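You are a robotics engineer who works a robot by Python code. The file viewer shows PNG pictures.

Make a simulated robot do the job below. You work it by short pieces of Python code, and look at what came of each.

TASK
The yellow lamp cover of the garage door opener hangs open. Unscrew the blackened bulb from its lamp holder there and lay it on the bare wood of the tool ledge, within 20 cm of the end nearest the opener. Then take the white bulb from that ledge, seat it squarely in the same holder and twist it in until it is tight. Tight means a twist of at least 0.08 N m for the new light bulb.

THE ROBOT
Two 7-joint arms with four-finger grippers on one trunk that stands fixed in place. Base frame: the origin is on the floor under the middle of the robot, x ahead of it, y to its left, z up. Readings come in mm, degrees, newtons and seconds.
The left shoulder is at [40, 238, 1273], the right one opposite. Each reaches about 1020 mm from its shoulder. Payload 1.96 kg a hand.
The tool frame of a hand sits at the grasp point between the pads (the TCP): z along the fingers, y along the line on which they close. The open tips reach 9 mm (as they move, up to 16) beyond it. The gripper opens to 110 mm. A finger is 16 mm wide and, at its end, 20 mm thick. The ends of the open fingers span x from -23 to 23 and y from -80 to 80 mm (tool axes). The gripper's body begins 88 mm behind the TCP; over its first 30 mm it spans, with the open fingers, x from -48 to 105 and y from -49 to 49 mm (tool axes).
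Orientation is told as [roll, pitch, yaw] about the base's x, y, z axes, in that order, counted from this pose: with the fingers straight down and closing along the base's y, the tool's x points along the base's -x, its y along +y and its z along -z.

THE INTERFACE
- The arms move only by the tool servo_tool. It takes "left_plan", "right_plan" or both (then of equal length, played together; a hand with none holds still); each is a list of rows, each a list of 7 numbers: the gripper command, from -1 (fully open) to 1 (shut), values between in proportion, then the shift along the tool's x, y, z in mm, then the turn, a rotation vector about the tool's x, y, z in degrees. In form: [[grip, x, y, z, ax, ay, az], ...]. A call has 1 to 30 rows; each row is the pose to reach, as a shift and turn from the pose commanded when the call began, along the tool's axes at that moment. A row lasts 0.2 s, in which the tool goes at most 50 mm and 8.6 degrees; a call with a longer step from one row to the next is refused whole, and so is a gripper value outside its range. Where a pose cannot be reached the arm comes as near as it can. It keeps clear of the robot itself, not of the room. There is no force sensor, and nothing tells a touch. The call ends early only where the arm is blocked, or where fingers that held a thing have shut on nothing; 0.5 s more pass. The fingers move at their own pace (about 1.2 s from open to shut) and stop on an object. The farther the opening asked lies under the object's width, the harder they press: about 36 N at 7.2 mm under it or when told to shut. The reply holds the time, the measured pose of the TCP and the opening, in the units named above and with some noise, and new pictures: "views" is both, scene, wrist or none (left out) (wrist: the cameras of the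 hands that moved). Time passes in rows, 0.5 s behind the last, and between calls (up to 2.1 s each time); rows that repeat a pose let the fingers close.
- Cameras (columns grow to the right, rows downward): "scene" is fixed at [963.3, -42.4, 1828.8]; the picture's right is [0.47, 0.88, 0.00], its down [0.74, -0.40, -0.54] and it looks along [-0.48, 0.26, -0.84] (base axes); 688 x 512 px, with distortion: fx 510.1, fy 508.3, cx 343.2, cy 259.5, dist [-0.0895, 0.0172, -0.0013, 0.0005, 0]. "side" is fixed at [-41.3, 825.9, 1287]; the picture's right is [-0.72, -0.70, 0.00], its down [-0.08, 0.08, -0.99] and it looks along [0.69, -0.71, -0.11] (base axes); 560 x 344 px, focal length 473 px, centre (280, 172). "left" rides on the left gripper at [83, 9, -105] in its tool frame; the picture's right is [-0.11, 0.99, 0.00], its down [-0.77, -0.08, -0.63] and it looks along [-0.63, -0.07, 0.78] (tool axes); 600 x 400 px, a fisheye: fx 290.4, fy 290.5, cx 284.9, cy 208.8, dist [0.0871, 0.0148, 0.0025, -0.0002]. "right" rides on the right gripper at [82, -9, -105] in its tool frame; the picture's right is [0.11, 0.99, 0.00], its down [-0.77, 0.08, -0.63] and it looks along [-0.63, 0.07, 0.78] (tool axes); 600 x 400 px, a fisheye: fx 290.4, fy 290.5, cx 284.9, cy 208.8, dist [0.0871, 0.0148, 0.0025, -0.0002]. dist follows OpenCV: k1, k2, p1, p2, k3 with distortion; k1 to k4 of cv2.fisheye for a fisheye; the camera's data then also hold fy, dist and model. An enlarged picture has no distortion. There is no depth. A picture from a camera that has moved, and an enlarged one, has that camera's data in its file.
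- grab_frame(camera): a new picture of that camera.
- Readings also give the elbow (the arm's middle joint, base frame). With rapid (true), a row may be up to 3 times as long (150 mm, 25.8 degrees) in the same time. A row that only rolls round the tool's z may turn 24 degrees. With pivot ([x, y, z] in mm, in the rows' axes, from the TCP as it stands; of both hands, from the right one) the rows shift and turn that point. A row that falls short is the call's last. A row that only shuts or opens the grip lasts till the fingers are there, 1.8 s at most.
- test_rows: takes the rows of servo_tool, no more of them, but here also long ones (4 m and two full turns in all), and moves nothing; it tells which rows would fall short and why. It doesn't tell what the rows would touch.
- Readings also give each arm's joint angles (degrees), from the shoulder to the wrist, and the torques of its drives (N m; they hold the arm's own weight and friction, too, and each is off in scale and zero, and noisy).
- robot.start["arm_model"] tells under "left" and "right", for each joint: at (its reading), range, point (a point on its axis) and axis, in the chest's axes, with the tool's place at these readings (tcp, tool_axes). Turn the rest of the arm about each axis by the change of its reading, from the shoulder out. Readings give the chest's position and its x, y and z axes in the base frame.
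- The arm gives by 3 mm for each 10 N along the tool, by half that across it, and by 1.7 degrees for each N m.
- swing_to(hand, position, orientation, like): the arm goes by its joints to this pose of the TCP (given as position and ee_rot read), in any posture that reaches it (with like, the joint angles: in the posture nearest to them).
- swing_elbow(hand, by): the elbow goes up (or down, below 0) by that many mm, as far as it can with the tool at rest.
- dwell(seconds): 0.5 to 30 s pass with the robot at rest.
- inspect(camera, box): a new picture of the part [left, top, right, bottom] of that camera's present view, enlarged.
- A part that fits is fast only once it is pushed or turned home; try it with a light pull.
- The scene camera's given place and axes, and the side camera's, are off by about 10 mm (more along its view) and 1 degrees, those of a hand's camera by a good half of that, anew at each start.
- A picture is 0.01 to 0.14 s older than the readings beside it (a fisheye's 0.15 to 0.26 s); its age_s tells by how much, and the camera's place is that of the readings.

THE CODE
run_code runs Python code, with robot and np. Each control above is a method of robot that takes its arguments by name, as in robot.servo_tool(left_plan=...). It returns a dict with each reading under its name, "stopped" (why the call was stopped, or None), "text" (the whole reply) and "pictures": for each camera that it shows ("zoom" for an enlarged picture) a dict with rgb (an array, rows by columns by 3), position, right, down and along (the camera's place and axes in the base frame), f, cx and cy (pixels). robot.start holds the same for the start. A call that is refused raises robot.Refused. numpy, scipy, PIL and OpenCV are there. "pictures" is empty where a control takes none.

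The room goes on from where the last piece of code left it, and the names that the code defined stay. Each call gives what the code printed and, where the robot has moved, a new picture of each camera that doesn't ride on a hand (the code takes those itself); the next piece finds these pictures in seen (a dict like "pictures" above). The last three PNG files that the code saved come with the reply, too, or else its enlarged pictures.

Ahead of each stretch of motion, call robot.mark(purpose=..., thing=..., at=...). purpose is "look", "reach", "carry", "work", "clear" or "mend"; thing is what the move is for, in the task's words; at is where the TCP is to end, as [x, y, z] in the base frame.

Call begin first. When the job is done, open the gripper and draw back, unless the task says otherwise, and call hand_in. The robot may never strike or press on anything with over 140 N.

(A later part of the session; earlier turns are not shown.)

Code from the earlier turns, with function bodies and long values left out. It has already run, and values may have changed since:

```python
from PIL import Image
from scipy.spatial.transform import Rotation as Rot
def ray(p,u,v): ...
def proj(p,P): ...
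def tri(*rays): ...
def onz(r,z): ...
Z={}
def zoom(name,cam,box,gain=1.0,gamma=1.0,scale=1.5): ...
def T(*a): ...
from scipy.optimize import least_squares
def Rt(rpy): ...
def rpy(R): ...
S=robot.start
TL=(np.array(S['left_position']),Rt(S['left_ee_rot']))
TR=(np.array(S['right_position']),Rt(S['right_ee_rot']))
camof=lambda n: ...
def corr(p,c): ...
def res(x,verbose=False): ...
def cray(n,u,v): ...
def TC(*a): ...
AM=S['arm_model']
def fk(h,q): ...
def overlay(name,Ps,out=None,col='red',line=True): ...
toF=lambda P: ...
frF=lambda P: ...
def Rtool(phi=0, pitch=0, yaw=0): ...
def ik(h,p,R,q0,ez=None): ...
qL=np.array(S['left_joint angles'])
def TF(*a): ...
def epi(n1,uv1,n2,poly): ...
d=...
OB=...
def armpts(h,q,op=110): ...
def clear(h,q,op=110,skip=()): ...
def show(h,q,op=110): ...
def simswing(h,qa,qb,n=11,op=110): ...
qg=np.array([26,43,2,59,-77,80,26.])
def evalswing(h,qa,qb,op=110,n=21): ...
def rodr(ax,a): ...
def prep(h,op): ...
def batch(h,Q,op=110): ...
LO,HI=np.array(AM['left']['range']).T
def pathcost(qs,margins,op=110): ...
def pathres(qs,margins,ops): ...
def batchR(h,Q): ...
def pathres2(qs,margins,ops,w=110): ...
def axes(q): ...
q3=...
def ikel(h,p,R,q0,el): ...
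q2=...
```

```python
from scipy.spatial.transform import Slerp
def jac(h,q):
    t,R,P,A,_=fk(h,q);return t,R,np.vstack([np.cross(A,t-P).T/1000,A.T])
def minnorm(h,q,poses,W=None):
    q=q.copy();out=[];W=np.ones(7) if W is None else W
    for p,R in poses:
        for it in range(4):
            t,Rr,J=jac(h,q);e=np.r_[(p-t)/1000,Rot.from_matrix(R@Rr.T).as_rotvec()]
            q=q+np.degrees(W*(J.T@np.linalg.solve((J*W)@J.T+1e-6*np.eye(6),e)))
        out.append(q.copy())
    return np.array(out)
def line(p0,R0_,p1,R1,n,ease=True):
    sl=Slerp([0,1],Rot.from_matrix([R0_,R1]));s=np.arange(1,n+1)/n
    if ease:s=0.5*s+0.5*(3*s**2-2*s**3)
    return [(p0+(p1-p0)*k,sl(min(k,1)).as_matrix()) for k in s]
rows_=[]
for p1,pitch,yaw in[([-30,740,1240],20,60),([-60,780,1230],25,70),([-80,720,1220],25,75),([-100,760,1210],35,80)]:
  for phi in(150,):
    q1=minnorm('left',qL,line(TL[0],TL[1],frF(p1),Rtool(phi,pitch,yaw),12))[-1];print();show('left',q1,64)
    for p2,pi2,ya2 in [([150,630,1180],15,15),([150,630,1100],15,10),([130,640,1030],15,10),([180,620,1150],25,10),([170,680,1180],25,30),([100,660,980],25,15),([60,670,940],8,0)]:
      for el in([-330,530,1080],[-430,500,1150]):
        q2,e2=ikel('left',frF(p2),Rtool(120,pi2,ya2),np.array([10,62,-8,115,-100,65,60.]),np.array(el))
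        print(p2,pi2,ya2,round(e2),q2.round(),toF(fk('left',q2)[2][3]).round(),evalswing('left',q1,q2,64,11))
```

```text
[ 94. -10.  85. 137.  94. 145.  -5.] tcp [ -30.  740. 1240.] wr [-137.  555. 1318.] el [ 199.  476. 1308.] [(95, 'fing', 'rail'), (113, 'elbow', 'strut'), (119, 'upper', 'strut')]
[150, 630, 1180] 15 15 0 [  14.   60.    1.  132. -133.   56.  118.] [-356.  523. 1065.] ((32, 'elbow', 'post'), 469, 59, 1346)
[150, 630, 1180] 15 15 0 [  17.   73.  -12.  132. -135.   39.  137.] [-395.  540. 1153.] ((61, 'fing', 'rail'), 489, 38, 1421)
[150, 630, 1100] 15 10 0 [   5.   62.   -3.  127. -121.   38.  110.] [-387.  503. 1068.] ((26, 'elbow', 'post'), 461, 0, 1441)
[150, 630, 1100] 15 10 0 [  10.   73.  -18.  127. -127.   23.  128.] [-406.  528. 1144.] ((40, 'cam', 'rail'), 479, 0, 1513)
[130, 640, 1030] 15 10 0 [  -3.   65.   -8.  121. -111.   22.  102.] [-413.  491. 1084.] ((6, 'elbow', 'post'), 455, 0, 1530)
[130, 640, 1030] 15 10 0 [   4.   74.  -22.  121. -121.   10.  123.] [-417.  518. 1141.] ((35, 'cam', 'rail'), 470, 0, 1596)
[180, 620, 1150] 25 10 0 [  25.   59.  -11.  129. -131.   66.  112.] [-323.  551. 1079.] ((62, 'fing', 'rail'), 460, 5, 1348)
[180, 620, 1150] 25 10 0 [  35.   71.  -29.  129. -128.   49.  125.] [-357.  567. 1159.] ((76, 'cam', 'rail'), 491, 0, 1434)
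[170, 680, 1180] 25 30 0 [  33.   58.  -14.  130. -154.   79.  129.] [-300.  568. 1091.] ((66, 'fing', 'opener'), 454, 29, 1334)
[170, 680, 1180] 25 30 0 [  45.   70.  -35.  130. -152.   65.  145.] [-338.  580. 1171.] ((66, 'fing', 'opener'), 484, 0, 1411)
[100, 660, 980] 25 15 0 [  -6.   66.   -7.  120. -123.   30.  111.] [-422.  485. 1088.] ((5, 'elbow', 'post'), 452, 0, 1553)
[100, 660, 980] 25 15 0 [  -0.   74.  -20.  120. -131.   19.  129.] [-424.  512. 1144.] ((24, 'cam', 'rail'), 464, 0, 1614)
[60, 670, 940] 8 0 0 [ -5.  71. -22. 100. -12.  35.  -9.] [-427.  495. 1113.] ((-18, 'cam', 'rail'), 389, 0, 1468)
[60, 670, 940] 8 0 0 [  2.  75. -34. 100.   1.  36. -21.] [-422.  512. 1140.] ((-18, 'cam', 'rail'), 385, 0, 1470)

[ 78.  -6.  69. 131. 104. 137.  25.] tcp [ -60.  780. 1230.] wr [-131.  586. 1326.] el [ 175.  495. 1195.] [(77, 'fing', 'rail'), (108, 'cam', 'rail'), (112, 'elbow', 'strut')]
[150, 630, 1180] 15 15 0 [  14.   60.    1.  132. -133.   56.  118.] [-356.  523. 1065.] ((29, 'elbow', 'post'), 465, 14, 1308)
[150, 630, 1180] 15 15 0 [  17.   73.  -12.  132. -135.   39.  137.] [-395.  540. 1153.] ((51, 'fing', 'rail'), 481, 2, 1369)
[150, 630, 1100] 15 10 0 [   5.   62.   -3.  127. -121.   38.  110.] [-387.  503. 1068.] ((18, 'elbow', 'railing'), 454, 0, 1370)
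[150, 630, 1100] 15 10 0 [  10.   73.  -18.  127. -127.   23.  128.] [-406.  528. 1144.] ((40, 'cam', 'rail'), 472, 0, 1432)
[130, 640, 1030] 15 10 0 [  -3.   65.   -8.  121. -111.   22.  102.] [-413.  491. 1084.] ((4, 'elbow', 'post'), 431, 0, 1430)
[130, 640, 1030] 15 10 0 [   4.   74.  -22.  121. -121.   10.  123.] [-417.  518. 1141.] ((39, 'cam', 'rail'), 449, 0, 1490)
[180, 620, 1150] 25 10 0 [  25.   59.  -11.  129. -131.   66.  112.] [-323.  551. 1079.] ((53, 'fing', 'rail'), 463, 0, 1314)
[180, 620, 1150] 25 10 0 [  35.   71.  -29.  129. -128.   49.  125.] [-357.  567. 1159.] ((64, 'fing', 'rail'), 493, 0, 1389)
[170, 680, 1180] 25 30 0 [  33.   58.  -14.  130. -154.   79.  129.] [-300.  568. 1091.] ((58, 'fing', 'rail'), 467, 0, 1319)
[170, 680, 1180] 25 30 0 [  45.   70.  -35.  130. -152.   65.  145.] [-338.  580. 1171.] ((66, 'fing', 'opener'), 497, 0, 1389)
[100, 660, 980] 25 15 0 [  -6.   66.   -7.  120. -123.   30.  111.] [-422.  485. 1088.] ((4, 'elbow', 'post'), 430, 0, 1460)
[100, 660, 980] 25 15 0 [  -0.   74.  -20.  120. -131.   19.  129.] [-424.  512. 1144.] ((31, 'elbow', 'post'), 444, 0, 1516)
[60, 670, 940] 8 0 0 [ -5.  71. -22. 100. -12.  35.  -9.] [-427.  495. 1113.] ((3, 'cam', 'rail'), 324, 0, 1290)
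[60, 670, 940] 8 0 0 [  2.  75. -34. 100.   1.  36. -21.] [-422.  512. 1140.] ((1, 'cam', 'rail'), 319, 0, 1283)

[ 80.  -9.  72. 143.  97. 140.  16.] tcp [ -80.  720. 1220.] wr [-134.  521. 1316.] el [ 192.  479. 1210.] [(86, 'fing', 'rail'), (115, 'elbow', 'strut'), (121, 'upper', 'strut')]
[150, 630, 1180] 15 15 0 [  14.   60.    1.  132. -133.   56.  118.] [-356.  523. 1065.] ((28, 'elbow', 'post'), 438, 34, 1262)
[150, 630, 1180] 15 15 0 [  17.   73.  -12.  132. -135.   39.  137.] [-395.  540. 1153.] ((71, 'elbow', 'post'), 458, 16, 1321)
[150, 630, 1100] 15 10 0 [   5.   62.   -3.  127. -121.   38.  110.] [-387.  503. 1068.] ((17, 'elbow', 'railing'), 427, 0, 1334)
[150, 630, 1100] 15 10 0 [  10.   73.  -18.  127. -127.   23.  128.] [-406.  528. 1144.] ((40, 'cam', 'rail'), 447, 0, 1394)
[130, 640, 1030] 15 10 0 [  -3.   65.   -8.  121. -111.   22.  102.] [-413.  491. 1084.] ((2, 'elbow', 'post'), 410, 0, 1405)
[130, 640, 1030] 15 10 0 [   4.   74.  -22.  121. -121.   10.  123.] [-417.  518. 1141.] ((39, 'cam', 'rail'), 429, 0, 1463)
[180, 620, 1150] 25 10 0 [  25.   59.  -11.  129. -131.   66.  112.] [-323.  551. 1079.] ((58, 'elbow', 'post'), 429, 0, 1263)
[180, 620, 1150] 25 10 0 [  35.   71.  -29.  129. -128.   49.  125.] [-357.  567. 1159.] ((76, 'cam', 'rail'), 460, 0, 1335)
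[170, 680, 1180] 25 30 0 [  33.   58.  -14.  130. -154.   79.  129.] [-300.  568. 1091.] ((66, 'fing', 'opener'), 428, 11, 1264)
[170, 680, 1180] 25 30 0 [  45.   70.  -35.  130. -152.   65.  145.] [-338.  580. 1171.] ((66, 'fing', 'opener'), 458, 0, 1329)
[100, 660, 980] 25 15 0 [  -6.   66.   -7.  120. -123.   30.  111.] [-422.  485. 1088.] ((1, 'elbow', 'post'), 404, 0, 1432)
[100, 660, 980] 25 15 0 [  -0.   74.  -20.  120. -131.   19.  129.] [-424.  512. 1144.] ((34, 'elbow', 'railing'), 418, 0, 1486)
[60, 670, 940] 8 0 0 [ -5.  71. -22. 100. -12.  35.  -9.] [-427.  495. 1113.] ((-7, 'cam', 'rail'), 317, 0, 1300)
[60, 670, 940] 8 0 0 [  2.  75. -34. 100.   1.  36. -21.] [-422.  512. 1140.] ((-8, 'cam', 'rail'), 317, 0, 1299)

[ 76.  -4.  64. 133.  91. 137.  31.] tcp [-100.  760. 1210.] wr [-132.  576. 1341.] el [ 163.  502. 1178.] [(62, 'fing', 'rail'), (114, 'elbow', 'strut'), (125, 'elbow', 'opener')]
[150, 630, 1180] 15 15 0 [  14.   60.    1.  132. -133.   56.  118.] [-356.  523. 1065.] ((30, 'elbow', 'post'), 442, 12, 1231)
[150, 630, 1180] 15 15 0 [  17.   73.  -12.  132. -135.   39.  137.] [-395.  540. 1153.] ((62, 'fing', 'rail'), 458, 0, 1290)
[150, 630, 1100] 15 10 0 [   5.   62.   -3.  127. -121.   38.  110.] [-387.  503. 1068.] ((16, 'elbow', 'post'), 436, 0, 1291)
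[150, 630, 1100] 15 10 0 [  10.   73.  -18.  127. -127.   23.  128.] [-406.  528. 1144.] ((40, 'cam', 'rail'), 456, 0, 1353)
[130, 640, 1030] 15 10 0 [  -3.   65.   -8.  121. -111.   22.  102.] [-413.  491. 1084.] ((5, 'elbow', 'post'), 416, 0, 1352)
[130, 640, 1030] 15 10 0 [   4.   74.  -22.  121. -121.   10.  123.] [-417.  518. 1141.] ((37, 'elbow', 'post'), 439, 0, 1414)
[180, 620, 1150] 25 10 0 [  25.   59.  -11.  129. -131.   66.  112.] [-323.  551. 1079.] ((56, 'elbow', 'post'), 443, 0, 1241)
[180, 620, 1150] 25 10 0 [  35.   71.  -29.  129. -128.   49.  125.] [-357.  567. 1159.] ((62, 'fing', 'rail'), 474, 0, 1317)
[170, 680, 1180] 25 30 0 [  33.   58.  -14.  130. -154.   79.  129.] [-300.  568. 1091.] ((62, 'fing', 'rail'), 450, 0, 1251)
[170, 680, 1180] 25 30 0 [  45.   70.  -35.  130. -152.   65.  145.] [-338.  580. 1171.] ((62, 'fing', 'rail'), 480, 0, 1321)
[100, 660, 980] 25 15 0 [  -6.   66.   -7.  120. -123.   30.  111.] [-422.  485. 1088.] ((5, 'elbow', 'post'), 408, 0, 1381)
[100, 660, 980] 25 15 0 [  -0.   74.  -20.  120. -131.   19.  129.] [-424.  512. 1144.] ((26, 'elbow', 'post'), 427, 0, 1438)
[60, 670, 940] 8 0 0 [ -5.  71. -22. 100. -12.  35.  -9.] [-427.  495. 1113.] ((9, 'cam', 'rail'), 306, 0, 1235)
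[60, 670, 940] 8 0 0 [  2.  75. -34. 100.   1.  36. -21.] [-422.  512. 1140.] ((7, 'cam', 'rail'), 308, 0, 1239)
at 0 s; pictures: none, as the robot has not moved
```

```python
def pathres3(qs,margins,ops,wj=0.8):
    r=[]
    for qa,qb,mg,op in zip(qs[:-1],qs[1:],margins,ops):
        Q=np.linspace(qa,qb,15);t,dd=batch('left',Q,op)
        d=t[-1]-t[0];k=np.clip((t-t[0])@d/(d@d),0,1);dev=np.linalg.norm(t-t[0]-k[:,None]*d,axis=1)
        r+=[[2*np.sqrt(np.linalg.norm(np.diff(t,axis=0),axis=1).sum()+8*np.linalg.norm(qb-qa))],np.maximum(dev-150,0),2.0*np.maximum(mg-dd,0).ravel(),np.maximum(0,min(t[0,2],t[-1,2])-t[:,2]-25)]
    return np.concatenate(r)
cands=[]
for p2,phi2,pi2,ya2,el in [([50,640,960],100,5,0,[-440,470,1110]),([40,620,970],100,0,-10,[-440,470,1120]),([60,650,980],135,0,5,[-440,470,1130]),([40,620,1000],90,-5,-8,[-440,470,1120])]:
    q2,e=ikel('left',frF(p2),Rtool(phi2,pi2,ya2),np.array([-10,70,-18,105,-30,35,-20.]),np.array(el))
    s=least_squares(lambda x:pathres3([qL,x,q2],[60,45],[110,110]),[55,40,10,115,-10,90,0.],bounds=(LO+10,HI-10),max_nfev=100)
    q1=s.x;print();print(s.cost,axes(q1),axes(q2));cands.append((q1,q2))
    for a,b,op in((qL,q1,110),(q1,q2,110)):print(evalswing('left',a,b,op));simswing('left',a,b,5,op)
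```

```text
, -0.  , -0.09]), 'x', array([-0.02,  0.98, -0.17]))
((59, 'elbow', 'post'), 152, 0, 440)
[103.  -6.  72. 113.  25. 126.  24.] tcp [-132.  652. 1236.] wr [-132.  652. 1464.] el [ 165.  495. 1384.] [(123, 'elbow', 'strut'), (123, 'fing', 'rail'), (149, 'elbow', 'strut2')]
[ 86.   9.  51. 117.  20. 129.  20.] tcp [-269.  600. 1272.] wr [-173.  623. 1477.] el [  92.  571. 1262.] [(142, 'elbow', 'strut'), (158, 'elbow', 'strut2'), (160, 'elbow', 'rail')]
[ 68.  24.  29. 121.  14. 131.  16.] tcp [-304.  542. 1349.] wr [-126.  600. 1478.] el [ -14.  602. 1152.] [(90, 'elbow', 'rail'), (107, 'upper', 'rail'), (108, 'fore1', 'rail')]
[ 51.  38.   7. 125.   9. 133.  12.] tcp [-249.  510. 1402.] wr [ -37.  592. 1409.] el [-140.  594. 1080.] [(97, 'elbow', 'rail'), (101, 'fore1', 'rail'), (107, 'upper', 'rail')]
[ 33.  53. -15. 128.   3. 135.   8.] tcp [-162.  499. 1383.] wr [  14.  575. 1259.] el [-267.  564. 1061.] [(59, 'elbow', 'post'), (77, 'elbow', 'railing'), (85, 'upper', 'post')]
((31, 'j6', 'railing'), 134, 0, 591)
[ 33.  53. -15. 128.   3. 135.   8.] tcp [-162.  499. 1383.] wr [  14.  575. 1259.] el [-267.  564. 1061.] [(59, 'elbow', 'post'), (77, 'elbow', 'railing'), (85, 'upper', 'post')]
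[ 21.  57. -14. 123.  -0. 110.  -2.] tcp [ -73.  476. 1356.] wr [ -11.  609. 1181.] el [-323.  535. 1052.] [(44, 'elbow', 'post'), (71, 'elbow', 'railing'), (71, 'upper', 'post')]
[  8.  61. -12. 117.  -4.  85. -11.] tcp [  29.  502. 1275.] wr [ -54.  630. 1105.] el [-373.  508. 1060.] [(52, 'elbow', 'post'), (79, 'upper', 'post'), (80, 'fore1', 'post')]
[ -4.  65. -11. 111.  -7.  59. -21.] tcp [  83.  566. 1131.] wr [-110.  640. 1036.] el [-416.  486. 1080.] [(52, 'cam', 'rail'), (74, 'elbow', 'post'), (74, 'j6', 'railing')]
[-17.  69. -10. 105. -11.  34. -30.] tcp [ 50. 640. 960.] wr [-177.  640.  980.] el [-449.  471. 1110.] [(31, 'j6', 'railing'), (44, 'body', 'railing'), (53, 'fing', 'railing')]

6241.1657869044775 ('z', array([-0.77, -0.33,  0.54]), 'x', array([ 0.49, -0.85,  0.19])) ('z', array([ 0.98, -0.17, -0.  ]), 'x', array([ 0.17,  0.97, -0.17]))
((59, 'elbow', 'post'), 153, 0, 434)
[103.  -6.  72. 113.  25. 126.  24.] tcp [-132.  652. 1236.] wr [-132.  652. 1464.] el [ 165.  495. 1384.] [(123, 'elbow', 'strut'), (123, 'fing', 'rail'), (149, 'elbow', 'strut2')]
[ 86.   9.  50. 117.  19. 129.  18.] tcp [-265.  601. 1276.] wr [-169.  623. 1481.] el [  93.  571. 1263.] [(141, 'elbow', 'strut'), (158, 'elbow', 'strut2'), (161, 'elbow', 'rail')]
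[ 68.  23.  27. 120.  12. 132.  13.] tcp [-295.  545. 1353.] wr [-116.  602. 1482.] el [ -10.  601. 1154.] [(90, 'elbow', 'rail'), (108, 'upper', 'rail'), (109, 'fore1', 'rail')]
[ 51.  38.   5. 123.   6. 135.   7.] tcp [-236.  515. 1400.] wr [ -23.  597. 1407.] el [-134.  595. 1080.] [(96, 'elbow', 'rail'), (100, 'fore1', 'rail'), (106, 'upper', 'rail')]
[ 34.  52. -18. 127.  -1. 138.   2.] tcp [-150.  505. 1371.] wr [  27.  579. 1248.] el [-262.  565. 1059.] [(59, 'elbow', 'post'), (75, 'elbow', 'railing'), (84, 'upper', 'post')]
((31, 'fing', 'railing'), 112, 0, 533)
[ 34.  52. -18. 127.  -1. 138.   2.] tcp [-150.  505. 1371.] wr [  27.  579. 1248.] el [-262.  565. 1059.] [(59, 'elbow', 'post'), (75, 'elbow', 'railing'), (84, 'upper', 'post')]
[ 22.  57. -17. 120.  -4. 117.  -8.] tcp [ -73.  486. 1341.] wr [  -2.  617. 1169.] el [-317.  538. 1052.] [(44, 'elbow', 'post'), (71, 'elbow', 'railing'), (71, 'upper', 'post')]
[ 10.  61. -16. 114.  -8.  95. -17.] tcp [  14.  506. 1263.] wr [ -49.  642. 1092.] el [-368.  513. 1061.] [(55, 'elbow', 'post'), (72, 'j6', 'rail'), (72, 'wrist', 'rail')]
[ -2.  66. -15. 107. -11.  73. -27.] tcp [  64.  556. 1131.] wr [-111.  655. 1023.] el [-410.  494. 1083.] [(53, 'cam', 'rail'), (62, 'wrist', 'rail'), (63, 'fore2', 'rail')]
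[-13.  70. -14. 101. -15.  52. -36.] tcp [ 40. 620. 970.] wr [-184.  660.  970.] el [-442.  481. 1113.] [(31, 'fing', 'railing'), (42, 'body', 'railing'), (43, 'j6', 'railing')]

6697.199912588262 ('z', array([-0.78, -0.47,  0.4 ]), 'x', array([ 0.61, -0.71,  0.35])) ('z', array([ 1.  ,  0.09, -0.  ]), 'x', array([-0.06,  0.7 , -0.71]))
((83, 'elbow', 'railing'), 151, 0, 454)
[103.  -6.  72. 113.  25. 126.  24.] tcp [-132.  652. 1236.] wr [-132.  652. 1464.] el [ 165.  495. 1384.] [(123, 'elbow', 'strut'), (123, 'fing', 'rail'), (149, 'elbow', 'strut2')]
[ 87.   8.  54. 117.  21. 125.  19.] tcp [-270.  602. 1263.] wr [-178.  627. 1470.] el [  98.  568. 1271.] [(139, 'elbow', 'strut'), (157, 'elbow', 'strut2'), (161, 'upper', 'strut')]
[ 71.  22.  35. 120.  18. 124.  14.] tcp [-321.  539. 1338.] wr [-152.  604. 1476.] el [   1.  601. 1167.] [(93, 'elbow', 'rail'), (112, 'upper', 'rail'), (113, 'fore1', 'rail')]
[ 55.  35.  16. 124.  14. 123.   9.] tcp [-283.  497. 1408.] wr [ -80.  595. 1437.] el [-114.  600. 1094.] [(94, 'elbow', 'rail'), (98, 'fore1', 'rail'), (101, 'upper', 'rail')]
[ 39.  49.  -3. 127.  10. 122.   4.] tcp [-194.  479. 1423.] wr [ -15.  588. 1332.] el [-234.  576. 1065.] [(83, 'elbow', 'railing'), (100, 'elbow', 'post'), (101, 'upper', 'post')]
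((25, 'j6', 'railing'), 150, 0, 648)
[ 39.  49.  -3. 127.  10. 122.   4.] tcp [-194.  479. 1423.] wr [ -15.  588. 1332.] el [-234.  576. 1065.] [(83, 'elbow', 'railing'), (100, 'elbow', 'post'), (101, 'upper', 'post')]
[ 25.  55.  -7. 122.  11.  99.  -1.] tcp [ -89.  495. 1417.] wr [ -21.  622. 1241.] el [-300.  546. 1053.] [(43, 'elbow', 'post'), (67, 'elbow', 'railing'), (72, 'upper', 'post')]
[ 12.  60. -10. 117.  11.  77.  -6.] tcp [  23.  546. 1340.] wr [ -48.  640. 1145.] el [-360.  518. 1061.] [(54, 'elbow', 'post'), (80, 'j6', 'rail'), (80, 'upper', 'post')]
[ -1.  66. -13. 112.  12.  55. -11.] tcp [  87.  607. 1183.] wr [ -98.  642. 1055.] el [-409.  496. 1086.] [(48, 'cam', 'rail'), (70, 'body', 'rail'), (72, 'wrist', 'rail')]
[-14.  72. -16. 107.  13.  32. -16.] tcp [ 60. 650. 980.] wr [-167.  630.  980.] el [-445.  483. 1122.] [(25, 'j6', 'railing'), (44, 'fing', 'rail'), (47, 'fing', 'railing')]

6528.290286912442 ('z', array([-0.72, -0.22,  0.66]), 'x', array([ 0.42, -0.89,  0.17])) ('z', array([ 0.99, -0.14,  0.09]), 'x', array([ 0.14,  0.99, -0.  ]))
((55, 'elbow', 'post'), 154, 0, 443)
[103.  -6.  72. 113.  25. 126.  24.] tcp [-132.  652. 1236.] wr [-132.  652. 1464.] el [ 165.  495. 1384.] [(123, 'elbow', 'strut'), (123, 'fing', 'rail'), (149, 'elbow', 'strut2')]
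[ 85.  10.  48. 118.  17. 131.  16.] tcp [-270.  588. 1281.] wr [-169.  611. 1484.] el [  85.  575. 1254.] [(146, 'elbow', 'strut'), (153, 'elbow', 'rail'), (162, 'elbow', 'strut2')]
[ 66.  26.  23. 124.   9. 136.   8.] tcp [-286.  524. 1358.] wr [-101.  581. 1478.] el [ -30.  603. 1141.] [(87, 'elbow', 'rail'), (102, 'upper', 'rail'), (103, 'fore1', 'rail')]
[ 47.  42.  -2. 129.   1. 140.   1.] tcp [-218.  493. 1388.] wr [  -3.  566. 1375.] el [-167.  590. 1072.] [(94, 'elbow', 'railing'), (99, 'elbow', 'rail'), (107, 'fore1', 'rail')]
[ 28.  57. -27. 134.  -7. 145.  -7.] tcp [-146.  479. 1341.] wr [  19.  528. 1192.] el [-301.  554. 1066.] [(59, 'elbow', 'post'), (85, 'upper', 'post'), (86, 'elbow', 'railing')]
((34, 'cam', 'rail'), 103, 0, 484)
[ 28.  57. -27. 134.  -7. 145.  -7.] tcp [-146.  479. 1341.] wr [  19.  528. 1192.] el [-301.  554. 1066.] [(59, 'elbow', 'post'), (85, 'upper', 'post'), (86, 'elbow', 'railing')]
[ 17.  61. -23. 126.  -7. 121. -18.] tcp [ -83.  454. 1313.] wr [ -11.  571. 1132.] el [-346.  529. 1064.] [(57, 'elbow', 'post'), (83, 'upper', 'post'), (84, 'fore1', 'post')]
[  6.  64. -19. 119.  -7.  98. -29.] tcp [  -3.  472. 1249.] wr [ -56.  606. 1073.] el [-387.  507. 1073.] [(66, 'elbow', 'post'), (84, 'fore1', 'post'), (92, 'upper', 'post')]
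[ -5.  67. -15. 111.  -8.  75. -40.] tcp [  52.  533. 1139.] wr [-116.  632. 1021.] el [-421.  489. 1092.] [(57, 'j6', 'railing'), (73, 'cam', 'rail'), (78, 'fore1', 'post')]
[-16.  70. -11. 103.  -8.  51. -51.] tcp [  40.  620. 1000.] wr [-185.  652.  980.] el [-448.  476. 1117.] [(37, 'cam', 'rail'), (41, 'j6', 'railing'), (48, 'fing', 'railing')]
at 0 s; pictures: none, as the robot has not moved
```

```python
cmd={'left':(TL[0].copy(),TL[1].copy()),'right':(TR[0].copy(),TR[1].copy())};last=S;LOG=[]
g_of=lambda op:float(np.clip(1-2*op/110,-1,1))
def mkrows(h,poses,ops):
    p0,Rc=cmd[h];ops=np.broadcast_to(ops,len(poses))
    return [[g_of(o),*map(float,Rc.T@(p-p0)),*map(float,np.degrees(Rot.from_matrix(Rc.T@R).as_rotvec()))] for (p,R),o in zip(poses,ops)]
def rep(r,h='left'):
    global last;last=r;LOG.append(r)
    p=np.array(r[h+'_position']);R=Rt(r[h+'_ee_rot']);q=np.array(r[h+'_joint angles'])
    print(h,'t',r['time'],'stop',r['stopped'],'tcp',toF(p).round(1),'err',toF(p-cmd[h][0]).round(1),'rot',toF(np.degrees(Rot.from_matrix(R@cmd[h][1].T).as_rotvec())).round(2),'op',r[h+'_opening'])
    print('   q',q,'el',toF(r[h+'_elbow']).round(),'tq',r[h+'_joint torques'])
def go(L=None,opL=None,Rr=None,opR=110,**k):
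    kw=dict(k)
    if L:kw['left_plan']=mkrows('left',L,opL)
    if Rr:kw['right_plan']=mkrows('right',Rr,opR)
    r=robot.servo_tool(**kw)
    if L:cmd['left']=L[-1];rep(r,'left')
    if Rr:cmd['right']=Rr[-1];rep(r,'right')
    if r['stopped']:print(r['text'])
    return r
pr=frF([470,30,1243]);path=line(*cmd['right'],pr,cmd['right'][1],7)
print('pred',minnorm('right',np.array(S['right_joint angles']),path)[-1])
robot.mark(purpose='clear',thing='room for the left arm over the tool ledge',at=pr.tolist())
r=go([cmd['left']]*7,62,path);print(r['text'])
```

```text
pred [ 121.484   65.146  -88.764  134.64  -103.856  126.366 -157.221]
left t 1.9 stop None tcp [-132.   653.1 1236.1] err [-0.2  0.1  0.1] rot [ 0.   -0.14 -0.  ] op 62.7
   q [103.3  -5.5  72.6 113.3  25.4 126.6  23.4] el [ 165.  493. 1386.] tq [24.65, -2.2, -9.61, -2.83, 0.1, -0.43, 0.0]
right t 1.9 stop None tcp [ 469.5   30.2 1243.3] err [-0.5  0.2  0.3] rot [0.06 0.08 0.1 ] op 109.8
   q [ 121.4   65.3  -88.5  134.7 -103.8  126.5 -157.4] el [ 601. -276. 1385.] tq [16.62, -8.33, 2.03, -5.6, -0.07, -0.3, 0.39]
time: 1.9
left_position: [375.2, 550.6, 1236.1]
left_ee_rot: [0.0, -0.1, 0.0]
left_opening: 62.7
left_joint angles: [103.3, -5.5, 72.6, 113.3, 25.4, 126.6, 23.4]
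left_joint torques: [24.65, -2.2, -9.61, -2.83, 0.1, -0.43, 0.0]
left_elbow: [467.7, 226.5, 1385.6]
right_position: [349.5, -314.9, 1243.3]
right_ee_rot: [0.2, 0.0, 5.4]
right_opening: 109.8
right_joint angles: [121.4, 65.3, -88.5, 134.7, -103.8, 126.5, -157.4]
right_joint torques: [16.62, -8.33, 2.03, -5.6, -0.07, -0.3, 0.39]
right_elbow: [222.4, -623.1, 1384.6]
left joints allow a turn about the tool's z of: [300.0, -180.0]
right joints allow a turn about the tool's z of: [340.0, -10.0]
chest position: [-0.3, 0.1, 1274.5]
chest axes: [[1.0, 0.0001, -0.0002], [-0.0001, 1.0, -0.0002], [0.0002, 0.0002, 1.0]]
at 2 s; pictures: scene, side
```

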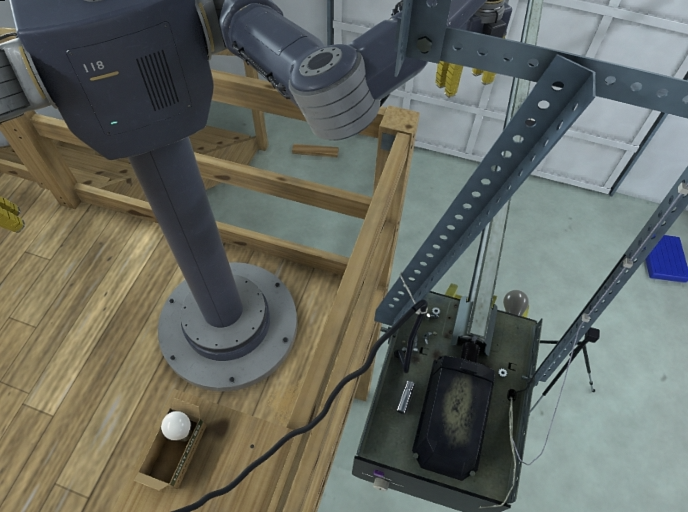

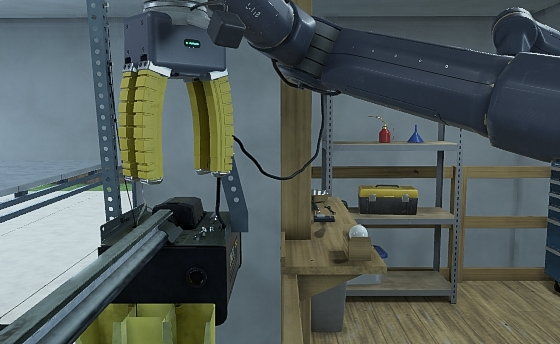

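```python
zoom('sd_g1','side',[100,120,250,195],gamma=0.7)
zoom('sd_g2','side',[100,55,250,130],gamma=0.7)
zoom('l_g','left',[130,110,460,400],gamma=0.8)
```

```text
at 2 s; pictures: sd_g1.png, sd_g2.png, l_g.png
```

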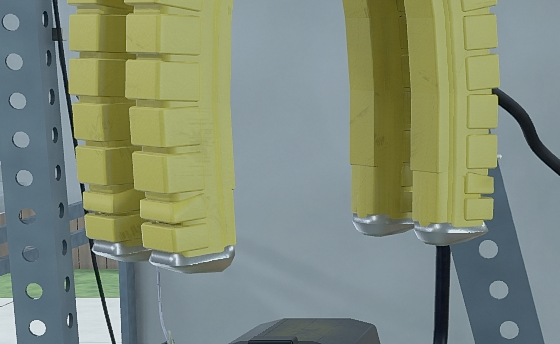

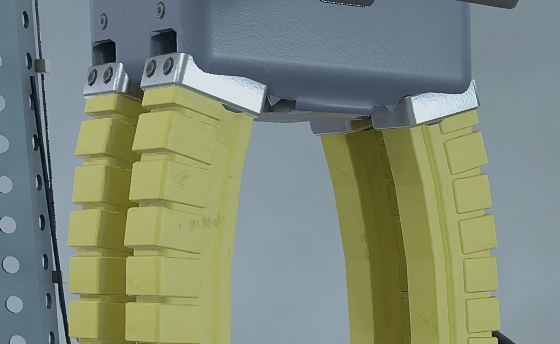

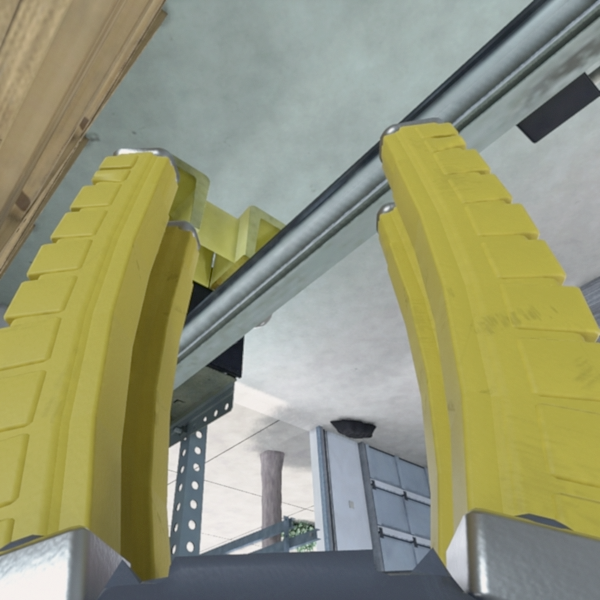

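```python
def onplane_tool(n,u,v,xv,T_):
    o,d=cray(n,u,v);o=T_[1].T@(o-T_[0]);d=T_[1].T@d;return (o+d*(xv-o[0])/d[0]).round(1)
for n,u,v,xv in [('sd_g1',494,218,23),('sd_g1',497,165,23),('sd_g1',498,125,23),('sd_g1',498,85,23),('sd_g1',497,45,23),('sd_g1',440,246,15),('sd_g1',414,224,8),('sd_g1',410,170,8),('sd_g1',409,90,8),('sd_g1',235,244,22),('sd_g1',234,189,22),('sd_g1',200,273,15),('sd_g1',141,245,7),('sd_g1',131,170,7),('sd_g1',127,90,7)]:
    print(onplane_tool(n,u,v,xv,cmd['left']))
qL=np.array(last['left_joint angles'])
def spline(keys,n):
    # keys: list of (p,R); smooth path through them
    from scipy.interpolate import PchipInterpolator
    P=np.array([k[0] for k in keys]);Rs=Rot.from_matrix([k[1] for k in keys])
    d=np.maximum(np.linalg.norm(np.diff(P,axis=0),axis=1),np.degrees((Rs[:-1].inv()*Rs[1:]).magnitude())*5.5);u=np.r_[0,np.cumsum(d)];u/=u[-1]
    s=np.arange(1,n+1)/n;s=np.clip(0.6*s+0.4*(3*s**2-2*s**3),0,1);f=PchipInterpolator(u,P);sl=Slerp(u,Rs)
    return [(f(k),sl(k).as_matrix()) for k in s]
for phi2,phi3 in((90,90),(90,0),(60,0),(110,180)):
  for elz in(1070,1110):
    p2=frF([50,645,970]);R2=Rtool(phi2,3,-4)
    q2,e=ik('left',p2,R2,np.array([-10,70,-18,105,-30,35,-20.]),elz)
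    path=spline([(p2,R2),(frF([70,770,955]),Rtool(phi2,2)),(frF([90,845,970]),Rtool((phi2+phi3)/2)),(frF([112,855.5,995]),Rtool(phi3))],16)
    Q=minnorm('left',q2,path);print(phi2,phi3,elz);show('left',q2,62)
    for q in Q[3::4]:show('left',q,62)
```

```text
[ 23.  -51.8   6.3]
[ 23.  -53.1  -9. ]
[ 23.  -53.7 -20.5]
[ 23.  -53.9 -32. ]
[ 23.  -53.7 -43.5]
[ 15.  -38.2  13.9]
[  8.  -34.3   7.8]
[  8.  -33.3  -7.9]
[  8.  -33.5 -30.8]
[22.  33.2  6.2]
[22.  33.  -7.9]
[15.  39.4 13.7]
[ 7.  51.2  6.1]
[  7.   53.2 -13.2]
[  7.   53.5 -33.3]
90 90 1070
[-15.  63.  -3. 102. -31.  44. -27.] tcp [ 50. 645. 970.] wr [-177.  661.  982.] el [-439.  455. 1070.] [(46, 'cam', 'rail'), (47, 'fore2', 'post'), (51, 'fore1', 'post')]
[ -6.  61.  -9.  93. -33.  49. -28.] tcp [ 56. 696. 959.] wr [-171.  705.  969.] el [-411.  473. 1056.] [(37, 'fore1', 'post'), (41, 'body', 'rail'), (41, 'fore2', 'post')]
[  7.  59. -15.  80. -37.  55. -27.] tcp [ 69. 764. 955.] wr [-159.  764.  963.] el [-367.  501. 1044.] [(30, 'fore1', 'post'), (35, 'elbow', 'post'), (39, 'fing', 'rail')]
[ 23.  55. -22.  62. -43.  67. -30.] tcp [ 83. 834. 965.] wr [-145.  834.  967.] el [-305.  538. 1043.] [(24, 'fore2', 'rail'), (29, 'fing', 'rail'), (33, 'fing', 'cover')]
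[ 30.  54. -25.  59. -46.  67. -26.] tcp [112. 856. 995.] wr [-116.  856.  995.] el [-277.  556. 1053.] [(-1, 'fore2', 'rail'), (4, 'fing', 'cover'), (8, 'body', 'rail')]
90 90 1110
[-13.  70. -12. 102. -14.  42. -40.] tcp [ 50. 645. 970.] wr [-177.  661.  982.] el [-441.  480. 1110.] [(46, 'cam', 'rail'), (50, 'j6', 'railing'), (59, 'body', 'railing')]
[ -2.  67. -19.  93. -19.  47. -38.] tcp [ 56. 696. 959.] wr [-171.  705.  969.] el [-415.  494. 1091.] [(41, 'body', 'rail'), (51, 'fing', 'rail'), (53, 'wrist', 'rail')]
[ 11.  63. -25.  80. -25.  53. -35.] tcp [ 69. 764. 955.] wr [-159.  764.  963.] el [-373.  516. 1072.] [(35, 'fore2', 'rail'), (39, 'fing', 'rail'), (41, 'body', 'rail')]
[ 26.  58. -32.  62. -33.  65. -35.] tcp [ 83. 834. 965.] wr [-145.  834.  967.] el [-311.  548. 1063.] [(16, 'fore2', 'rail'), (29, 'fing', 'rail'), (33, 'fing', 'cover')]
[ 33.  57. -34.  59. -36.  65. -30.] tcp [112. 855. 995.] wr [-116.  856.  995.] el [-284.  564. 1072.] [(-10, 'fore2', 'rail'), (4, 'fing', 'cover'), (8, 'body', 'rail')]
90 0 1070
[-15.  63.  -3. 102. -31.  44. -27.] tcp [ 50. 645. 970.] wr [-177.  661.  982.] el [-439.  455. 1070.] [(46, 'cam', 'rail'), (47, 'fore2', 'post'), (51, 'fore1', 'post')]
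[  9.  58. -16.  78. -38.  56. -28.] tcp [ 71. 772. 955.] wr [-157.  772.  963.] el [-360.  505. 1042.] [(30, 'fore1', 'post'), (34, 'elbow', 'post'), (38, 'fing', 'rail')]
[ 22.  53. -16.  62. -50.  69. -60.] tcp [ 85. 835. 965.] wr [-143.  835.  967.] el [-297.  532. 1029.] [(20, 'elbow', 'post'), (29, 'fore2', 'rail'), (32, 'fing', 'cover')]
[ 27.  50. -14.  58. -57.  73. -91.] tcp [101. 855. 980.] wr [-127.  855.  980.] el [-267.  543. 1027.] [(16, 'fing', 'cover'), (20, 'fore2', 'rail'), (28, 'fing', 'rail')]
[  28.   49.  -12.   59.  -61.   72. -111.] tcp [112. 855. 995.] wr [-116.  855.  995.] el [-260.  543. 1025.] [(10, 'fore2', 'rail'), (21, 'body', 'rail'), (23, 'fing', 'cover')]
90 0 1110
[-13.  70. -12. 102. -14.  42. -40.] tcp [ 50. 645. 970.] wr [-177.  661.  982.] el [-441.  480. 1110.] [(46, 'cam', 'rail'), (50, 'j6', 'railing'), (59, 'body', 'railing')]
[ 13.  63. -26.  78. -26.  54. -35.] tcp [ 71. 772. 955.] wr [-157.  772.  963.] el [-366.  520. 1070.] [(33, 'fore2', 'rail'), (38, 'fing', 'rail'), (41, 'body', 'rail')]
[ 24.  56. -25.  62. -40.  66. -64.] tcp [ 85. 835. 965.] wr [-143.  835.  967.] el [-305.  541. 1049.] [(21, 'fore2', 'rail'), (32, 'fing', 'cover'), (33, 'fing', 'rail')]
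[ 29.  52. -22.  58. -49.  70. -94.] tcp [101. 855. 980.] wr [-127.  855.  980.] el [-276.  550. 1043.] [(12, 'fore2', 'rail'), (16, 'fing', 'cover'), (28, 'fing', 'rail')]
[  29.   51.  -19.   59.  -53.   69. -114.] tcp [112. 856. 995.] wr [-116.  855.  995.] el [-270.  550. 1040.] [(5, 'fore2', 'rail'), (21, 'body', 'rail'), (23, 'fing', 'cover')]
60 0 1070
[-15.  63.  -3. 102. -31.  44. -57.] tcp [ 50. 645. 970.] wr [-177.  661.  982.] el [-439.  455. 1070.] [(26, 'cam', 'rail'), (47, 'fore2', 'post'), (51, 'fore1', 'post')]
[  5.  60. -14.  83. -36.  54. -58.] tcp [ 66. 748. 956.] wr [-162.  752.  965.] el [-378.  495. 1047.] [(29, 'body', 'rail'), (29, 'cam', 'rail'), (31, 'fore1', 'post')]
[ 20.  54. -18.  65. -47.  66. -76.] tcp [ 82. 826. 962.] wr [-146.  826.  965.] el [-309.  529. 1033.] [(25, 'elbow', 'post'), (29, 'body', 'rail'), (30, 'fore2', 'rail')]
[ 27.  51. -17.  58. -53.  71. -99.] tcp [100. 854. 979.] wr [-128.  854.  979.] el [-272.  545. 1034.] [(18, 'fing', 'cover'), (18, 'fore2', 'rail'), (28, 'body', 'rail')]
[  28.   50.  -16.   59.  -56.   70. -113.] tcp [112. 856. 995.] wr [-116.  855.  995.] el [-266.  547. 1033.] [(8, 'fore2', 'rail'), (21, 'body', 'rail'), (23, 'fing', 'cover')]
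60 0 1110
[-13.  70. -12. 102. -14.  42. -70.] tcp [ 50. 645. 970.] wr [-177.  661.  982.] el [-441.  480. 1110.] [(26, 'cam', 'rail'), (50, 'j6', 'railing'), (64, 'fore2', 'post')]
[  8.  64. -24.  83. -24.  52. -65.] tcp [ 66. 748. 956.] wr [-162.  752.  965.] el [-383.  512. 1077.] [(29, 'body', 'rail'), (29, 'cam', 'rail'), (38, 'fing', 'rail')]
[ 23.  58. -27.  65. -36.  64. -81.] tcp [ 82. 826. 962.] wr [-146.  826.  965.] el [-317.  539. 1055.] [(21, 'fore2', 'rail'), (29, 'body', 'rail'), (33, 'fing', 'rail')]
[  29.   54.  -26.   58.  -44.   69. -102.] tcp [100. 854. 979.] wr [-128.  854.  979.] el [-281.  553. 1051.] [(10, 'fore2', 'rail'), (18, 'fing', 'cover'), (28, 'body', 'rail')]
[  30.   53.  -23.   59.  -48.   68. -116.] tcp [112. 856. 995.] wr [-116.  855.  995.] el [-275.  554. 1050.] [(0, 'fore2', 'rail'), (21, 'body', 'rail'), (23, 'fing', 'cover')]
110 180 1070
[-15.  63.  -3. 102. -31.  44.  -7.] tcp [ 50. 645. 970.] wr [-177.  661.  982.] el [-439.  455. 1070.] [(46, 'fore2', 'post'), (51, 'fore1', 'post'), (52, 'j6', 'railing')]
[  7.  59. -15.  81. -37.  55.  -8.] tcp [ 67. 758. 955.] wr [-160.  760.  964.] el [-371.  499. 1045.] [(31, 'fore1', 'post'), (34, 'fing', 'rail'), (37, 'elbow', 'post')]
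[ 24.  57. -27.  63. -38.  66.  11.] tcp [ 83. 830. 963.] wr [-145.  831.  966.] el [-311.  541. 1053.] [(21, 'fore2', 'rail'), (32, 'body', 'rail'), (33, 'fing', 'cover')]
[ 32.  56. -34.  58. -36.  67.  37.] tcp [100. 854. 979.] wr [-128.  854.  979.] el [-286.  561. 1067.] [(2, 'fore2', 'rail'), (16, 'fing', 'cover'), (40, 'fore1', 'rail')]
[ 35.  58. -38.  59. -32.  65.  58.] tcp [112. 856. 995.] wr [-116.  856.  995.] el [-286.  567. 1079.] [(-13, 'fore2', 'rail'), (8, 'body', 'rail'), (23, 'fing', 'cover')]
110 180 1110
[-13.  70. -12. 102. -14.  42. -20.] tcp [ 50. 645. 970.] wr [-177.  661.  982.] el [-441.  480. 1110.] [(50, 'j6', 'railing'), (58, 'fing', 'railing'), (59, 'body', 'railing')]
[ 10.  64. -25.  81. -25.  53. -15.] tcp [ 67. 758. 955.] wr [-160.  760.  964.] el [-377.  515. 1074.] [(34, 'fing', 'rail'), (36, 'fore2', 'rail'), (38, 'body', 'rail')]
[ 28.  60. -37.  63. -28.  64.   6.] tcp [ 83. 830. 963.] wr [-145.  831.  966.] el [-316.  552. 1074.] [(12, 'fore2', 'rail'), (32, 'body', 'rail'), (33, 'fing', 'cover')]
[ 36.  59. -44.  58. -26.  66.  32.] tcp [100. 854. 979.] wr [-128.  854.  979.] el [-290.  569. 1086.] [(-7, 'fore2', 'rail'), (16, 'fing', 'cover'), (31, 'fore1', 'rail')]
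[ 39.  60. -49.  59. -23.  64.  53.] tcp [112. 856. 995.] wr [-116.  856.  995.] el [-289.  576. 1099.] [(-22, 'fore2', 'rail'), (8, 'body', 'rail'), (23, 'fing', 'cover')]
at 2 s; pictures: none, as the robot has not moved
```

```python
print('post',[toF(onz(cray('sc_rl',u,v),905)).round() for u,v in [(381,35),(447,47),(438,93),(365,81)]],[toF(onz(cray('sc_rl',u,v),900)).round() for u,v in [(402,93),(428,97)]])
OB['post']=([-408,475,0],[-308,575,910])
p2=frF([50,655,975]);R2=Rtool(85,3,-3)
q2,e=ik('left',p2,R2,np.array([-10,70,-18,105,-30,35,-20.]),1050)
s=least_squares(lambda x:pathres3([qL,x,q2],[60,45],[62,62]),[40,48,0,125,0,120,0.],bounds=(LO+10,HI-10),max_nfev=100);q1=s.x;print(axes(q1))
for a,b in((qL,q1),(q1,q2)):print(evalswing('left',a,b,62));simswing('left',a,b,6,62)
path=spline([(p2,R2),(frF([75,770,960]),Rtool(85,3)),(frF([92,845,972]),Rtool(40)),(frF([108,855.5,992]),Rtool(0))],16)
for q in minnorm('left',q2,path):show('left',q,62)
```

```text
post [array([-396.,  462.,  905.]), array([-401.,  548.,  905.]), array([-316.,  556.,  905.]), array([-307.,  465.,  905.])] [array([-307.,  513.,  900.]), array([-310.,  546.,  900.])]
('z', array([-0.61, -0.19,  0.77]), 'x', array([-0.03, -0.96, -0.27]))
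((55, 'elbow', 'post'), 155, 0, 440)
[103.  -6.  73. 113.  25. 127.  23.] tcp [-132.  652. 1236.] wr [-132.  651. 1464.] el [ 165.  495. 1385.] [(124, 'elbow', 'strut'), (128, 'fing', 'rail'), (149, 'elbow', 'strut2')]
[ 86.   8.  52. 117.  17. 132.  24.] tcp [-253.  600. 1261.] wr [-170.  626. 1472.] el [ 100.  567. 1265.] [(137, 'elbow', 'strut'), (155, 'elbow', 'strut2'), (159, 'upper', 'strut')]
[ 69.  21.  32. 121.   8. 138.  24.] tcp [-290.  545. 1321.] wr [-130.  604. 1472.] el [   4.  597. 1155.] [(94, 'elbow', 'rail'), (112, 'upper', 'rail'), (113, 'fore1', 'rail')]
[ 52.  34.  12. 124.  -0. 143.  24.] tcp [-254.  514. 1363.] wr [ -48.  595. 1415.] el [-113.  591. 1076.] [(99, 'elbow', 'rail'), (102, 'fore1', 'rail'), (110, 'elbow', 'railing')]
[ 35.  48.  -9. 128.  -9. 148.  25.] tcp [-190.  500. 1353.] wr [  13.  579. 1284.] el [-235.  564. 1045.] [(59, 'elbow', 'railing'), (88, 'upper', 'railing'), (89, 'fore1', 'railing')]
[ 18.  61. -29. 131. -17. 154.  25.] tcp [-144.  486. 1294.] wr [  -5.  530. 1119.] el [-346.  529. 1064.] [(73, 'elbow', 'post'), (86, 'elbow', 'railing'), (98, 'upper', 'post')]
((31, 'cam', 'rail'), 139, 0, 535)
[ 18.  61. -29. 131. -17. 154.  25.] tcp [-144.  486. 1294.] wr [  -5.  530. 1119.] el [-346.  529. 1064.] [(73, 'elbow', 'post'), (86, 'elbow', 'railing'), (98, 'upper', 'post')]
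[ 11.  61. -23. 125. -22. 132.  15.] tcp [-100.  435. 1264.] wr [ -23.  564. 1092.] el [-362.  513. 1056.] [(63, 'elbow', 'post'), (82, 'elbow', 'railing'), (84, 'elbow', 'back')]
[  5.  60. -17. 120. -26. 111.   5.] tcp [ -30.  423. 1212.] wr [ -49.  595. 1065.] el [-380.  497. 1050.] [(58, 'elbow', 'post'), (73, 'elbow', 'back'), (81, 'fore1', 'post')]
[ -2.  60. -11. 114. -31.  89.  -5.] tcp [  37.  461. 1141.] wr [ -84.  623. 1037.] el [-397.  480. 1047.] [(54, 'elbow', 'post'), (65, 'elbow', 'back'), (66, 'j6', 'railing')]
[ -8.  60.  -5. 108. -35.  67. -15.] tcp [  71.  544. 1057.] wr [-127.  648. 1011.] el [-415.  462. 1047.] [(55, 'elbow', 'post'), (59, 'fore1', 'post'), (59, 'j6', 'railing')]
[-15.  60.   1. 102. -39.  46. -25.] tcp [ 50. 655. 975.] wr [-177.  667.  987.] el [-434.  445. 1050.] [(32, 'cam', 'rail'), (53, 'fore1', 'post'), (56, 'fore2', 'post')]
[ -9.  59.  -2.  96. -40.  48. -26.] tcp [ 56. 684. 970.] wr [-171.  694.  982.] el [-416.  459. 1045.] [(37, 'cam', 'rail'), (42, 'body', 'rail'), (48, 'fore1', 'post')]
[ -2.  59.  -6.  90. -42.  51. -26.] tcp [ 63. 717. 966.] wr [-164.  724.  978.] el [-395.  475. 1040.] [(26, 'body', 'rail'), (34, 'fing', 'rail'), (37, 'wrist', 'rail')]
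[  4.  58. -10.  84. -43.  54. -27.] tcp [ 70. 749. 961.] wr [-157.  753.  973.] el [-373.  490. 1035.] [(30, 'body', 'rail'), (31, 'fing', 'rail'), (34, 'fore2', 'rail')]
[  9.  57. -12.  79. -45.  57. -28.] tcp [ 76. 773. 960.] wr [-152.  773.  972.] el [-355.  501. 1032.] [(31, 'body', 'rail'), (32, 'fing', 'rail'), (33, 'fore2', 'rail')]
[ 12.  55. -12.  75. -48.  60. -36.] tcp [ 79. 791. 961.] wr [-148.  790.  970.] el [-338.  508. 1027.] [(29, 'fing', 'rail'), (30, 'body', 'rail'), (32, 'fore2', 'rail')]
[ 16.  54. -12.  70. -50.  63. -44.] tcp [ 82. 808. 962.] wr [-146.  807.  970.] el [-322.  515. 1023.] [(28, 'fing', 'rail'), (30, 'elbow', 'post'), (32, 'body', 'rail')]
[ 19.  52. -12.  67. -53.  66. -52.] tcp [ 85. 822. 964.] wr [-143.  821.  970.] el [-307.  521. 1022.] [(27, 'elbow', 'post'), (28, 'fing', 'rail'), (30, 'fore2', 'rail')]
[ 21.  51. -12.  63. -55.  69. -61.] tcp [ 87. 833. 967.] wr [-141.  832.  971.] el [-294.  527. 1021.] [(27, 'elbow', 'post'), (28, 'fing', 'rail'), (30, 'fing', 'cover')]
[ 23.  50. -12.  61. -57.  71. -70.] tcp [ 90. 842. 970.] wr [-138.  841.  972.] el [-283.  531. 1020.] [(27, 'fing', 'cover'), (28, 'fing', 'rail'), (28, 'fore2', 'rail')]
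[ 24.  49. -12.  59. -58.  73. -77.] tcp [ 93. 846. 973.] wr [-135.  846.  973.] el [-274.  534. 1020.] [(23, 'fing', 'cover'), (27, 'fing', 'rail'), (27, 'fore2', 'rail')]
[ 25.  49. -11.  59. -60.  73. -85.] tcp [ 97. 850. 976.] wr [-131.  850.  976.] el [-269.  536. 1020.] [(19, 'fing', 'cover'), (25, 'fore2', 'rail'), (28, 'fing', 'rail')]
[ 26.  48. -11.  58. -61.  74. -91.] tcp [100. 853. 979.] wr [-128.  853.  979.] el [-264.  538. 1020.] [(16, 'fing', 'cover'), (23, 'fore2', 'rail'), (27, 'body', 'rail')]
[ 27.  48. -10.  58. -62.  74. -97.] tcp [103. 855. 983.] wr [-125.  855.  983.] el [-260.  540. 1020.] [(16, 'fing', 'cover'), (21, 'fore2', 'rail'), (25, 'body', 'rail')]
[  27.   48.  -10.   58.  -63.   74. -103.] tcp [105. 856. 986.] wr [-123.  856.  986.] el [-258.  540. 1020.] [(18, 'fore2', 'rail'), (19, 'fing', 'cover'), (24, 'body', 'rail')]
[  27.   48.   -9.   58.  -64.   74. -107.] tcp [107. 856. 989.] wr [-121.  856.  989.] el [-257.  540. 1019.] [(16, 'fore2', 'rail'), (23, 'body', 'rail'), (23, 'fing', 'cover')]
[  27.   47.   -9.   59.  -64.   74. -111.] tcp [108. 855. 992.] wr [-120.  855.  992.] el [-257.  540. 1019.] [(15, 'fore2', 'rail'), (22, 'fing', 'cover'), (23, 'body', 'rail')]
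at 2 s; pictures: none, as the robot has not moved
```

```python
p2=frF([50,645,975]);R2=Rtool(85,3,-4)
q2,e=ik('left',p2,R2,np.array([-10,70,-18,105,-30,35,-20.]),1040)
for q1 in([36,52,-6,126,0,118,0.],[32,55,-10,126,-5,120,5.],[30,57,-14,127,-8,125,8.]):
    q1=np.array(q1);print(evalswing('left',qL,q1,62),evalswing('left',q1,q2,62),toF(fk('left',q1)[0]).round())
show('left',q2,62)
path=spline([(p2,R2),(frF([75,770,962]),Rtool(85,3)),(frF([92,845,975]),Rtool(40)),(frF([108,855.5,992]),Rtool(0))],16)
for q in minnorm('left',q2,path)[1::2]:show('left',q,62)
```

```text
((86, 'elbow', 'railing'), 175, 0, 504) ((9, 'cam', 'rail'), 123, 0, 596) [-154.  450. 1413.]
((79, 'elbow', 'post'), 185, 0, 522) ((11, 'cam', 'rail'), 112, 0, 562) [-132.  444. 1390.]
((81, 'elbow', 'post'), 183, 0, 517) ((15, 'cam', 'rail'), 111, 0, 548) [-129.  443. 1372.]
[-15.  58.   3. 103. -43.  47. -23.] tcp [ 50. 645. 975.] wr [-177.  661.  987.] el [-433.  436. 1040.] [(32, 'cam', 'rail'), (46, 'fore1', 'post'), (51, 'fore2', 'post')]
[ -3.  57.  -4.  91. -45.  52. -24.] tcp [ 63. 709. 967.] wr [-165.  718.  979.] el [-396.  468. 1032.] [(27, 'body', 'rail'), (38, 'elbow', 'post'), (38, 'fing', 'rail')]
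[  8.  56.  -9.  80. -48.  57. -25.] tcp [ 75. 769. 962.] wr [-153.  770.  974.] el [-356.  495. 1026.] [(29, 'body', 'rail'), (30, 'fing', 'rail'), (32, 'elbow', 'post')]
[ 15.  53. -10.  71. -53.  64. -41.] tcp [ 82. 805. 964.] wr [-146.  804.  972.] el [-322.  511. 1018.] [(24, 'elbow', 'post'), (26, 'fing', 'rail'), (30, 'body', 'rail')]
[ 21.  50. -10.  64. -57.  70. -59.] tcp [ 87. 832. 970.] wr [-141.  831.  973.] el [-293.  524. 1017.] [(25, 'elbow', 'post'), (26, 'fing', 'rail'), (29, 'fore2', 'rail')]
[ 24.  49. -10.  60. -60.  73. -76.] tcp [ 93. 846. 976.] wr [-135.  846.  976.] el [-273.  532. 1016.] [(23, 'fing', 'cover'), (25, 'fing', 'rail'), (27, 'fore2', 'rail')]
[ 26.  48.  -9.  58. -63.  74. -90.] tcp [100. 853. 981.] wr [-128.  853.  982.] el [-262.  537. 1017.] [(16, 'fing', 'cover'), (23, 'fore2', 'rail'), (26, 'body', 'rail')]
[  27.   47.   -8.   58.  -65.   75. -102.] tcp [105. 856. 987.] wr [-123.  856.  987.] el [-255.  539. 1017.] [(19, 'fing', 'cover'), (19, 'fore2', 'rail'), (23, 'body', 'rail')]
[  27.   47.   -7.   59.  -66.   74. -111.] tcp [108. 856. 992.] wr [-120.  855.  992.] el [-254.  538. 1015.] [(16, 'fore2', 'rail'), (22, 'fing', 'cover'), (23, 'body', 'rail')]
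at 2 s; pictures: none, as the robot has not moved
```

```python
for pp,ph,pi_,ya in(([50,620,992],95,0,-9),([50,620,992],75,0,-9),([50,615,1000],105,-3,-11),([50,620,992],60,0,-9)):
  p2=frF(pp);R2=Rtool(ph,pi_,ya)
  q2,e=ik('left',p2,R2,np.array([-10,70,-18,105,-30,35,-20.]),1040)
  for q1 in([30,56,-16,127,-8,132,0.],[30,56,-16,127,-12,132,-10.]):
    q1=np.array(q1);print(ph,evalswing('left',qL,q1,62),evalswing('left',q1,q2,62,41),toF(fk('left',q1)[0]).round())
  path=spline([(p2,R2),(frF([75,760,962]),Rtool(88,3)),(frF([92,845,975]),Rtool(40)),(frF([108,855.5,992]),Rtool(0))],16)
  Q=minnorm('left',q2,path);print([clear('left',q,62)[0] for q in Q[:6]]);show('left',Q[-1],62)
```

```text
95 ((75, 'elbow', 'post'), 170, 0, 483) ((31, 'cam', 'rail'), 106, 0, 513) [-139.  462. 1364.]
95 ((75, 'elbow', 'post'), 171, 0, 488) ((31, 'cam', 'rail'), 104, 0, 507) [-134.  449. 1356.]
[(42, 'fore1', 'post'), (32, 'body', 'rail'), (29, 'body', 'rail'), (28, 'elbow', 'post'), (24, 'elbow', 'post'), (20, 'elbow', 'post')]
[  27.   46.   -6.   59.  -68.   75. -110.] tcp [108. 856. 992.] wr [-120.  855.  992.] el [-252.  537. 1013.] [(16, 'fore2', 'rail'), (22, 'fing', 'cover'), (23, 'body', 'rail')]
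75 ((75, 'elbow', 'post'), 170, 0, 483) ((24, 'cam', 'rail'), 106, 0, 513) [-139.  462. 1364.]
75 ((75, 'elbow', 'post'), 171, 0, 488) ((24, 'cam', 'rail'), 104, 0, 507) [-134.  449. 1356.]
[(16, 'cam', 'rail'), (28, 'cam', 'rail'), (26, 'body', 'rail'), (30, 'fing', 'rail'), (28, 'body', 'rail'), (26, 'fing', 'rail')]
[  27.   47.   -9.   59.  -65.   74. -111.] tcp [108. 856. 992.] wr [-120.  855.  992.] el [-257.  540. 1018.] [(15, 'fore2', 'rail'), (22, 'fing', 'cover'), (23, 'body', 'rail')]
105 ((75, 'elbow', 'post'), 170, 0, 483) ((39, 'elbow', 'post'), 100, 0, 498) [-139.  462. 1364.]
105 ((75, 'elbow', 'post'), 171, 0, 488) ((39, 'cam', 'rail'), 97, 0, 492) [-134.  449. 1356.]
[(42, 'fore1', 'post'), (33, 'body', 'rail'), (29, 'fing', 'rail'), (27, 'elbow', 'post'), (23, 'elbow', 'post'), (19, 'elbow', 'post')]
[  27.   46.   -6.   59.  -68.   75. -110.] tcp [108. 855. 992.] wr [-120.  855.  992.] el [-251.  537. 1013.] [(17, 'fore2', 'rail'), (22, 'fing', 'cover'), (23, 'body', 'rail')]
60 ((75, 'elbow', 'post'), 170, 0, 483) ((26, 'cam', 'rail'), 106, 0, 513) [-139.  462. 1364.]
60 ((75, 'elbow', 'post'), 171, 0, 488) ((26, 'cam', 'rail'), 104, 0, 507) [-134.  449. 1356.]
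[(9, 'cam', 'rail'), (11, 'cam', 'rail'), (25, 'body', 'rail'), (28, 'fing', 'rail'), (29, 'body', 'rail'), (27, 'body', 'rail')]
[  27.   48.  -11.   59.  -62.   73. -112.] tcp [108. 855. 992.] wr [-120.  855.  992.] el [-260.  542. 1023.] [(13, 'fore2', 'rail'), (22, 'fing', 'cover'), (23, 'body', 'rail')]
at 2 s; pictures: none, as the robot has not moved
```

```python
def swing(q=None,p=None,R=None,h='left'):
    if p is None:p,R=fk(h,q)[:2];R=Rot.from_matrix(R).as_matrix()
    r=robot.swing_to(hand=h,position=[float(a) for a in p],orientation=[float(a) for a in rpy(R)],like=[float(a) for a in q])
    cmd[h]=(np.array(p),R);rep(r,h)
    if r['stopped']:print(r['text'])
    return np.abs(np.array(r[h+'_joint angles'])-q).max()
p2=frF([50,615,1000]);R2=Rtool(105,-3,-11)
q2,e=ik('left',p2,R2,np.array([-10,70,-18,105,-30,35,-20.]),1040);q1=np.array([30,56,-16,127,-8,132,0.])
robot.mark(purpose='reach',thing='blackened bulb',at=frF([162,855.5,995]).tolist())
d=swing(q1);print('joint miss',d)
if d<5:
    print('joint miss',swing(q2,p2,R2))
def snap(name,cam='left',gamma=0.7,s=2):
    p=robot.grab_frame(camera=cam)['pictures'][cam];Z[name]=p
    Image.fromarray((255*(p['rgb']/255.)**gamma).astype(np.uint8)).resize((int(p['rgb'].shape[1]*s),int(p['rgb'].shape[0]*s)),Image.LANCZOS).save(name+'.png')
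snap('l_a');snap('r_a','right')
```

```text
Traceback (most recent call last):
  File "code32", line 10, in <module>
    d=swing(q1);print('joint miss',d)
  File "code32", line 3, in swing
    r=robot.swing_to(hand=h,position=[float(a) for a in p],orientation=[float(a) for a in rpy(R)],like=[float(a) for a in q])
Refused: it found no way there; nothing moved
at 2 s; pictures: scene, side
```

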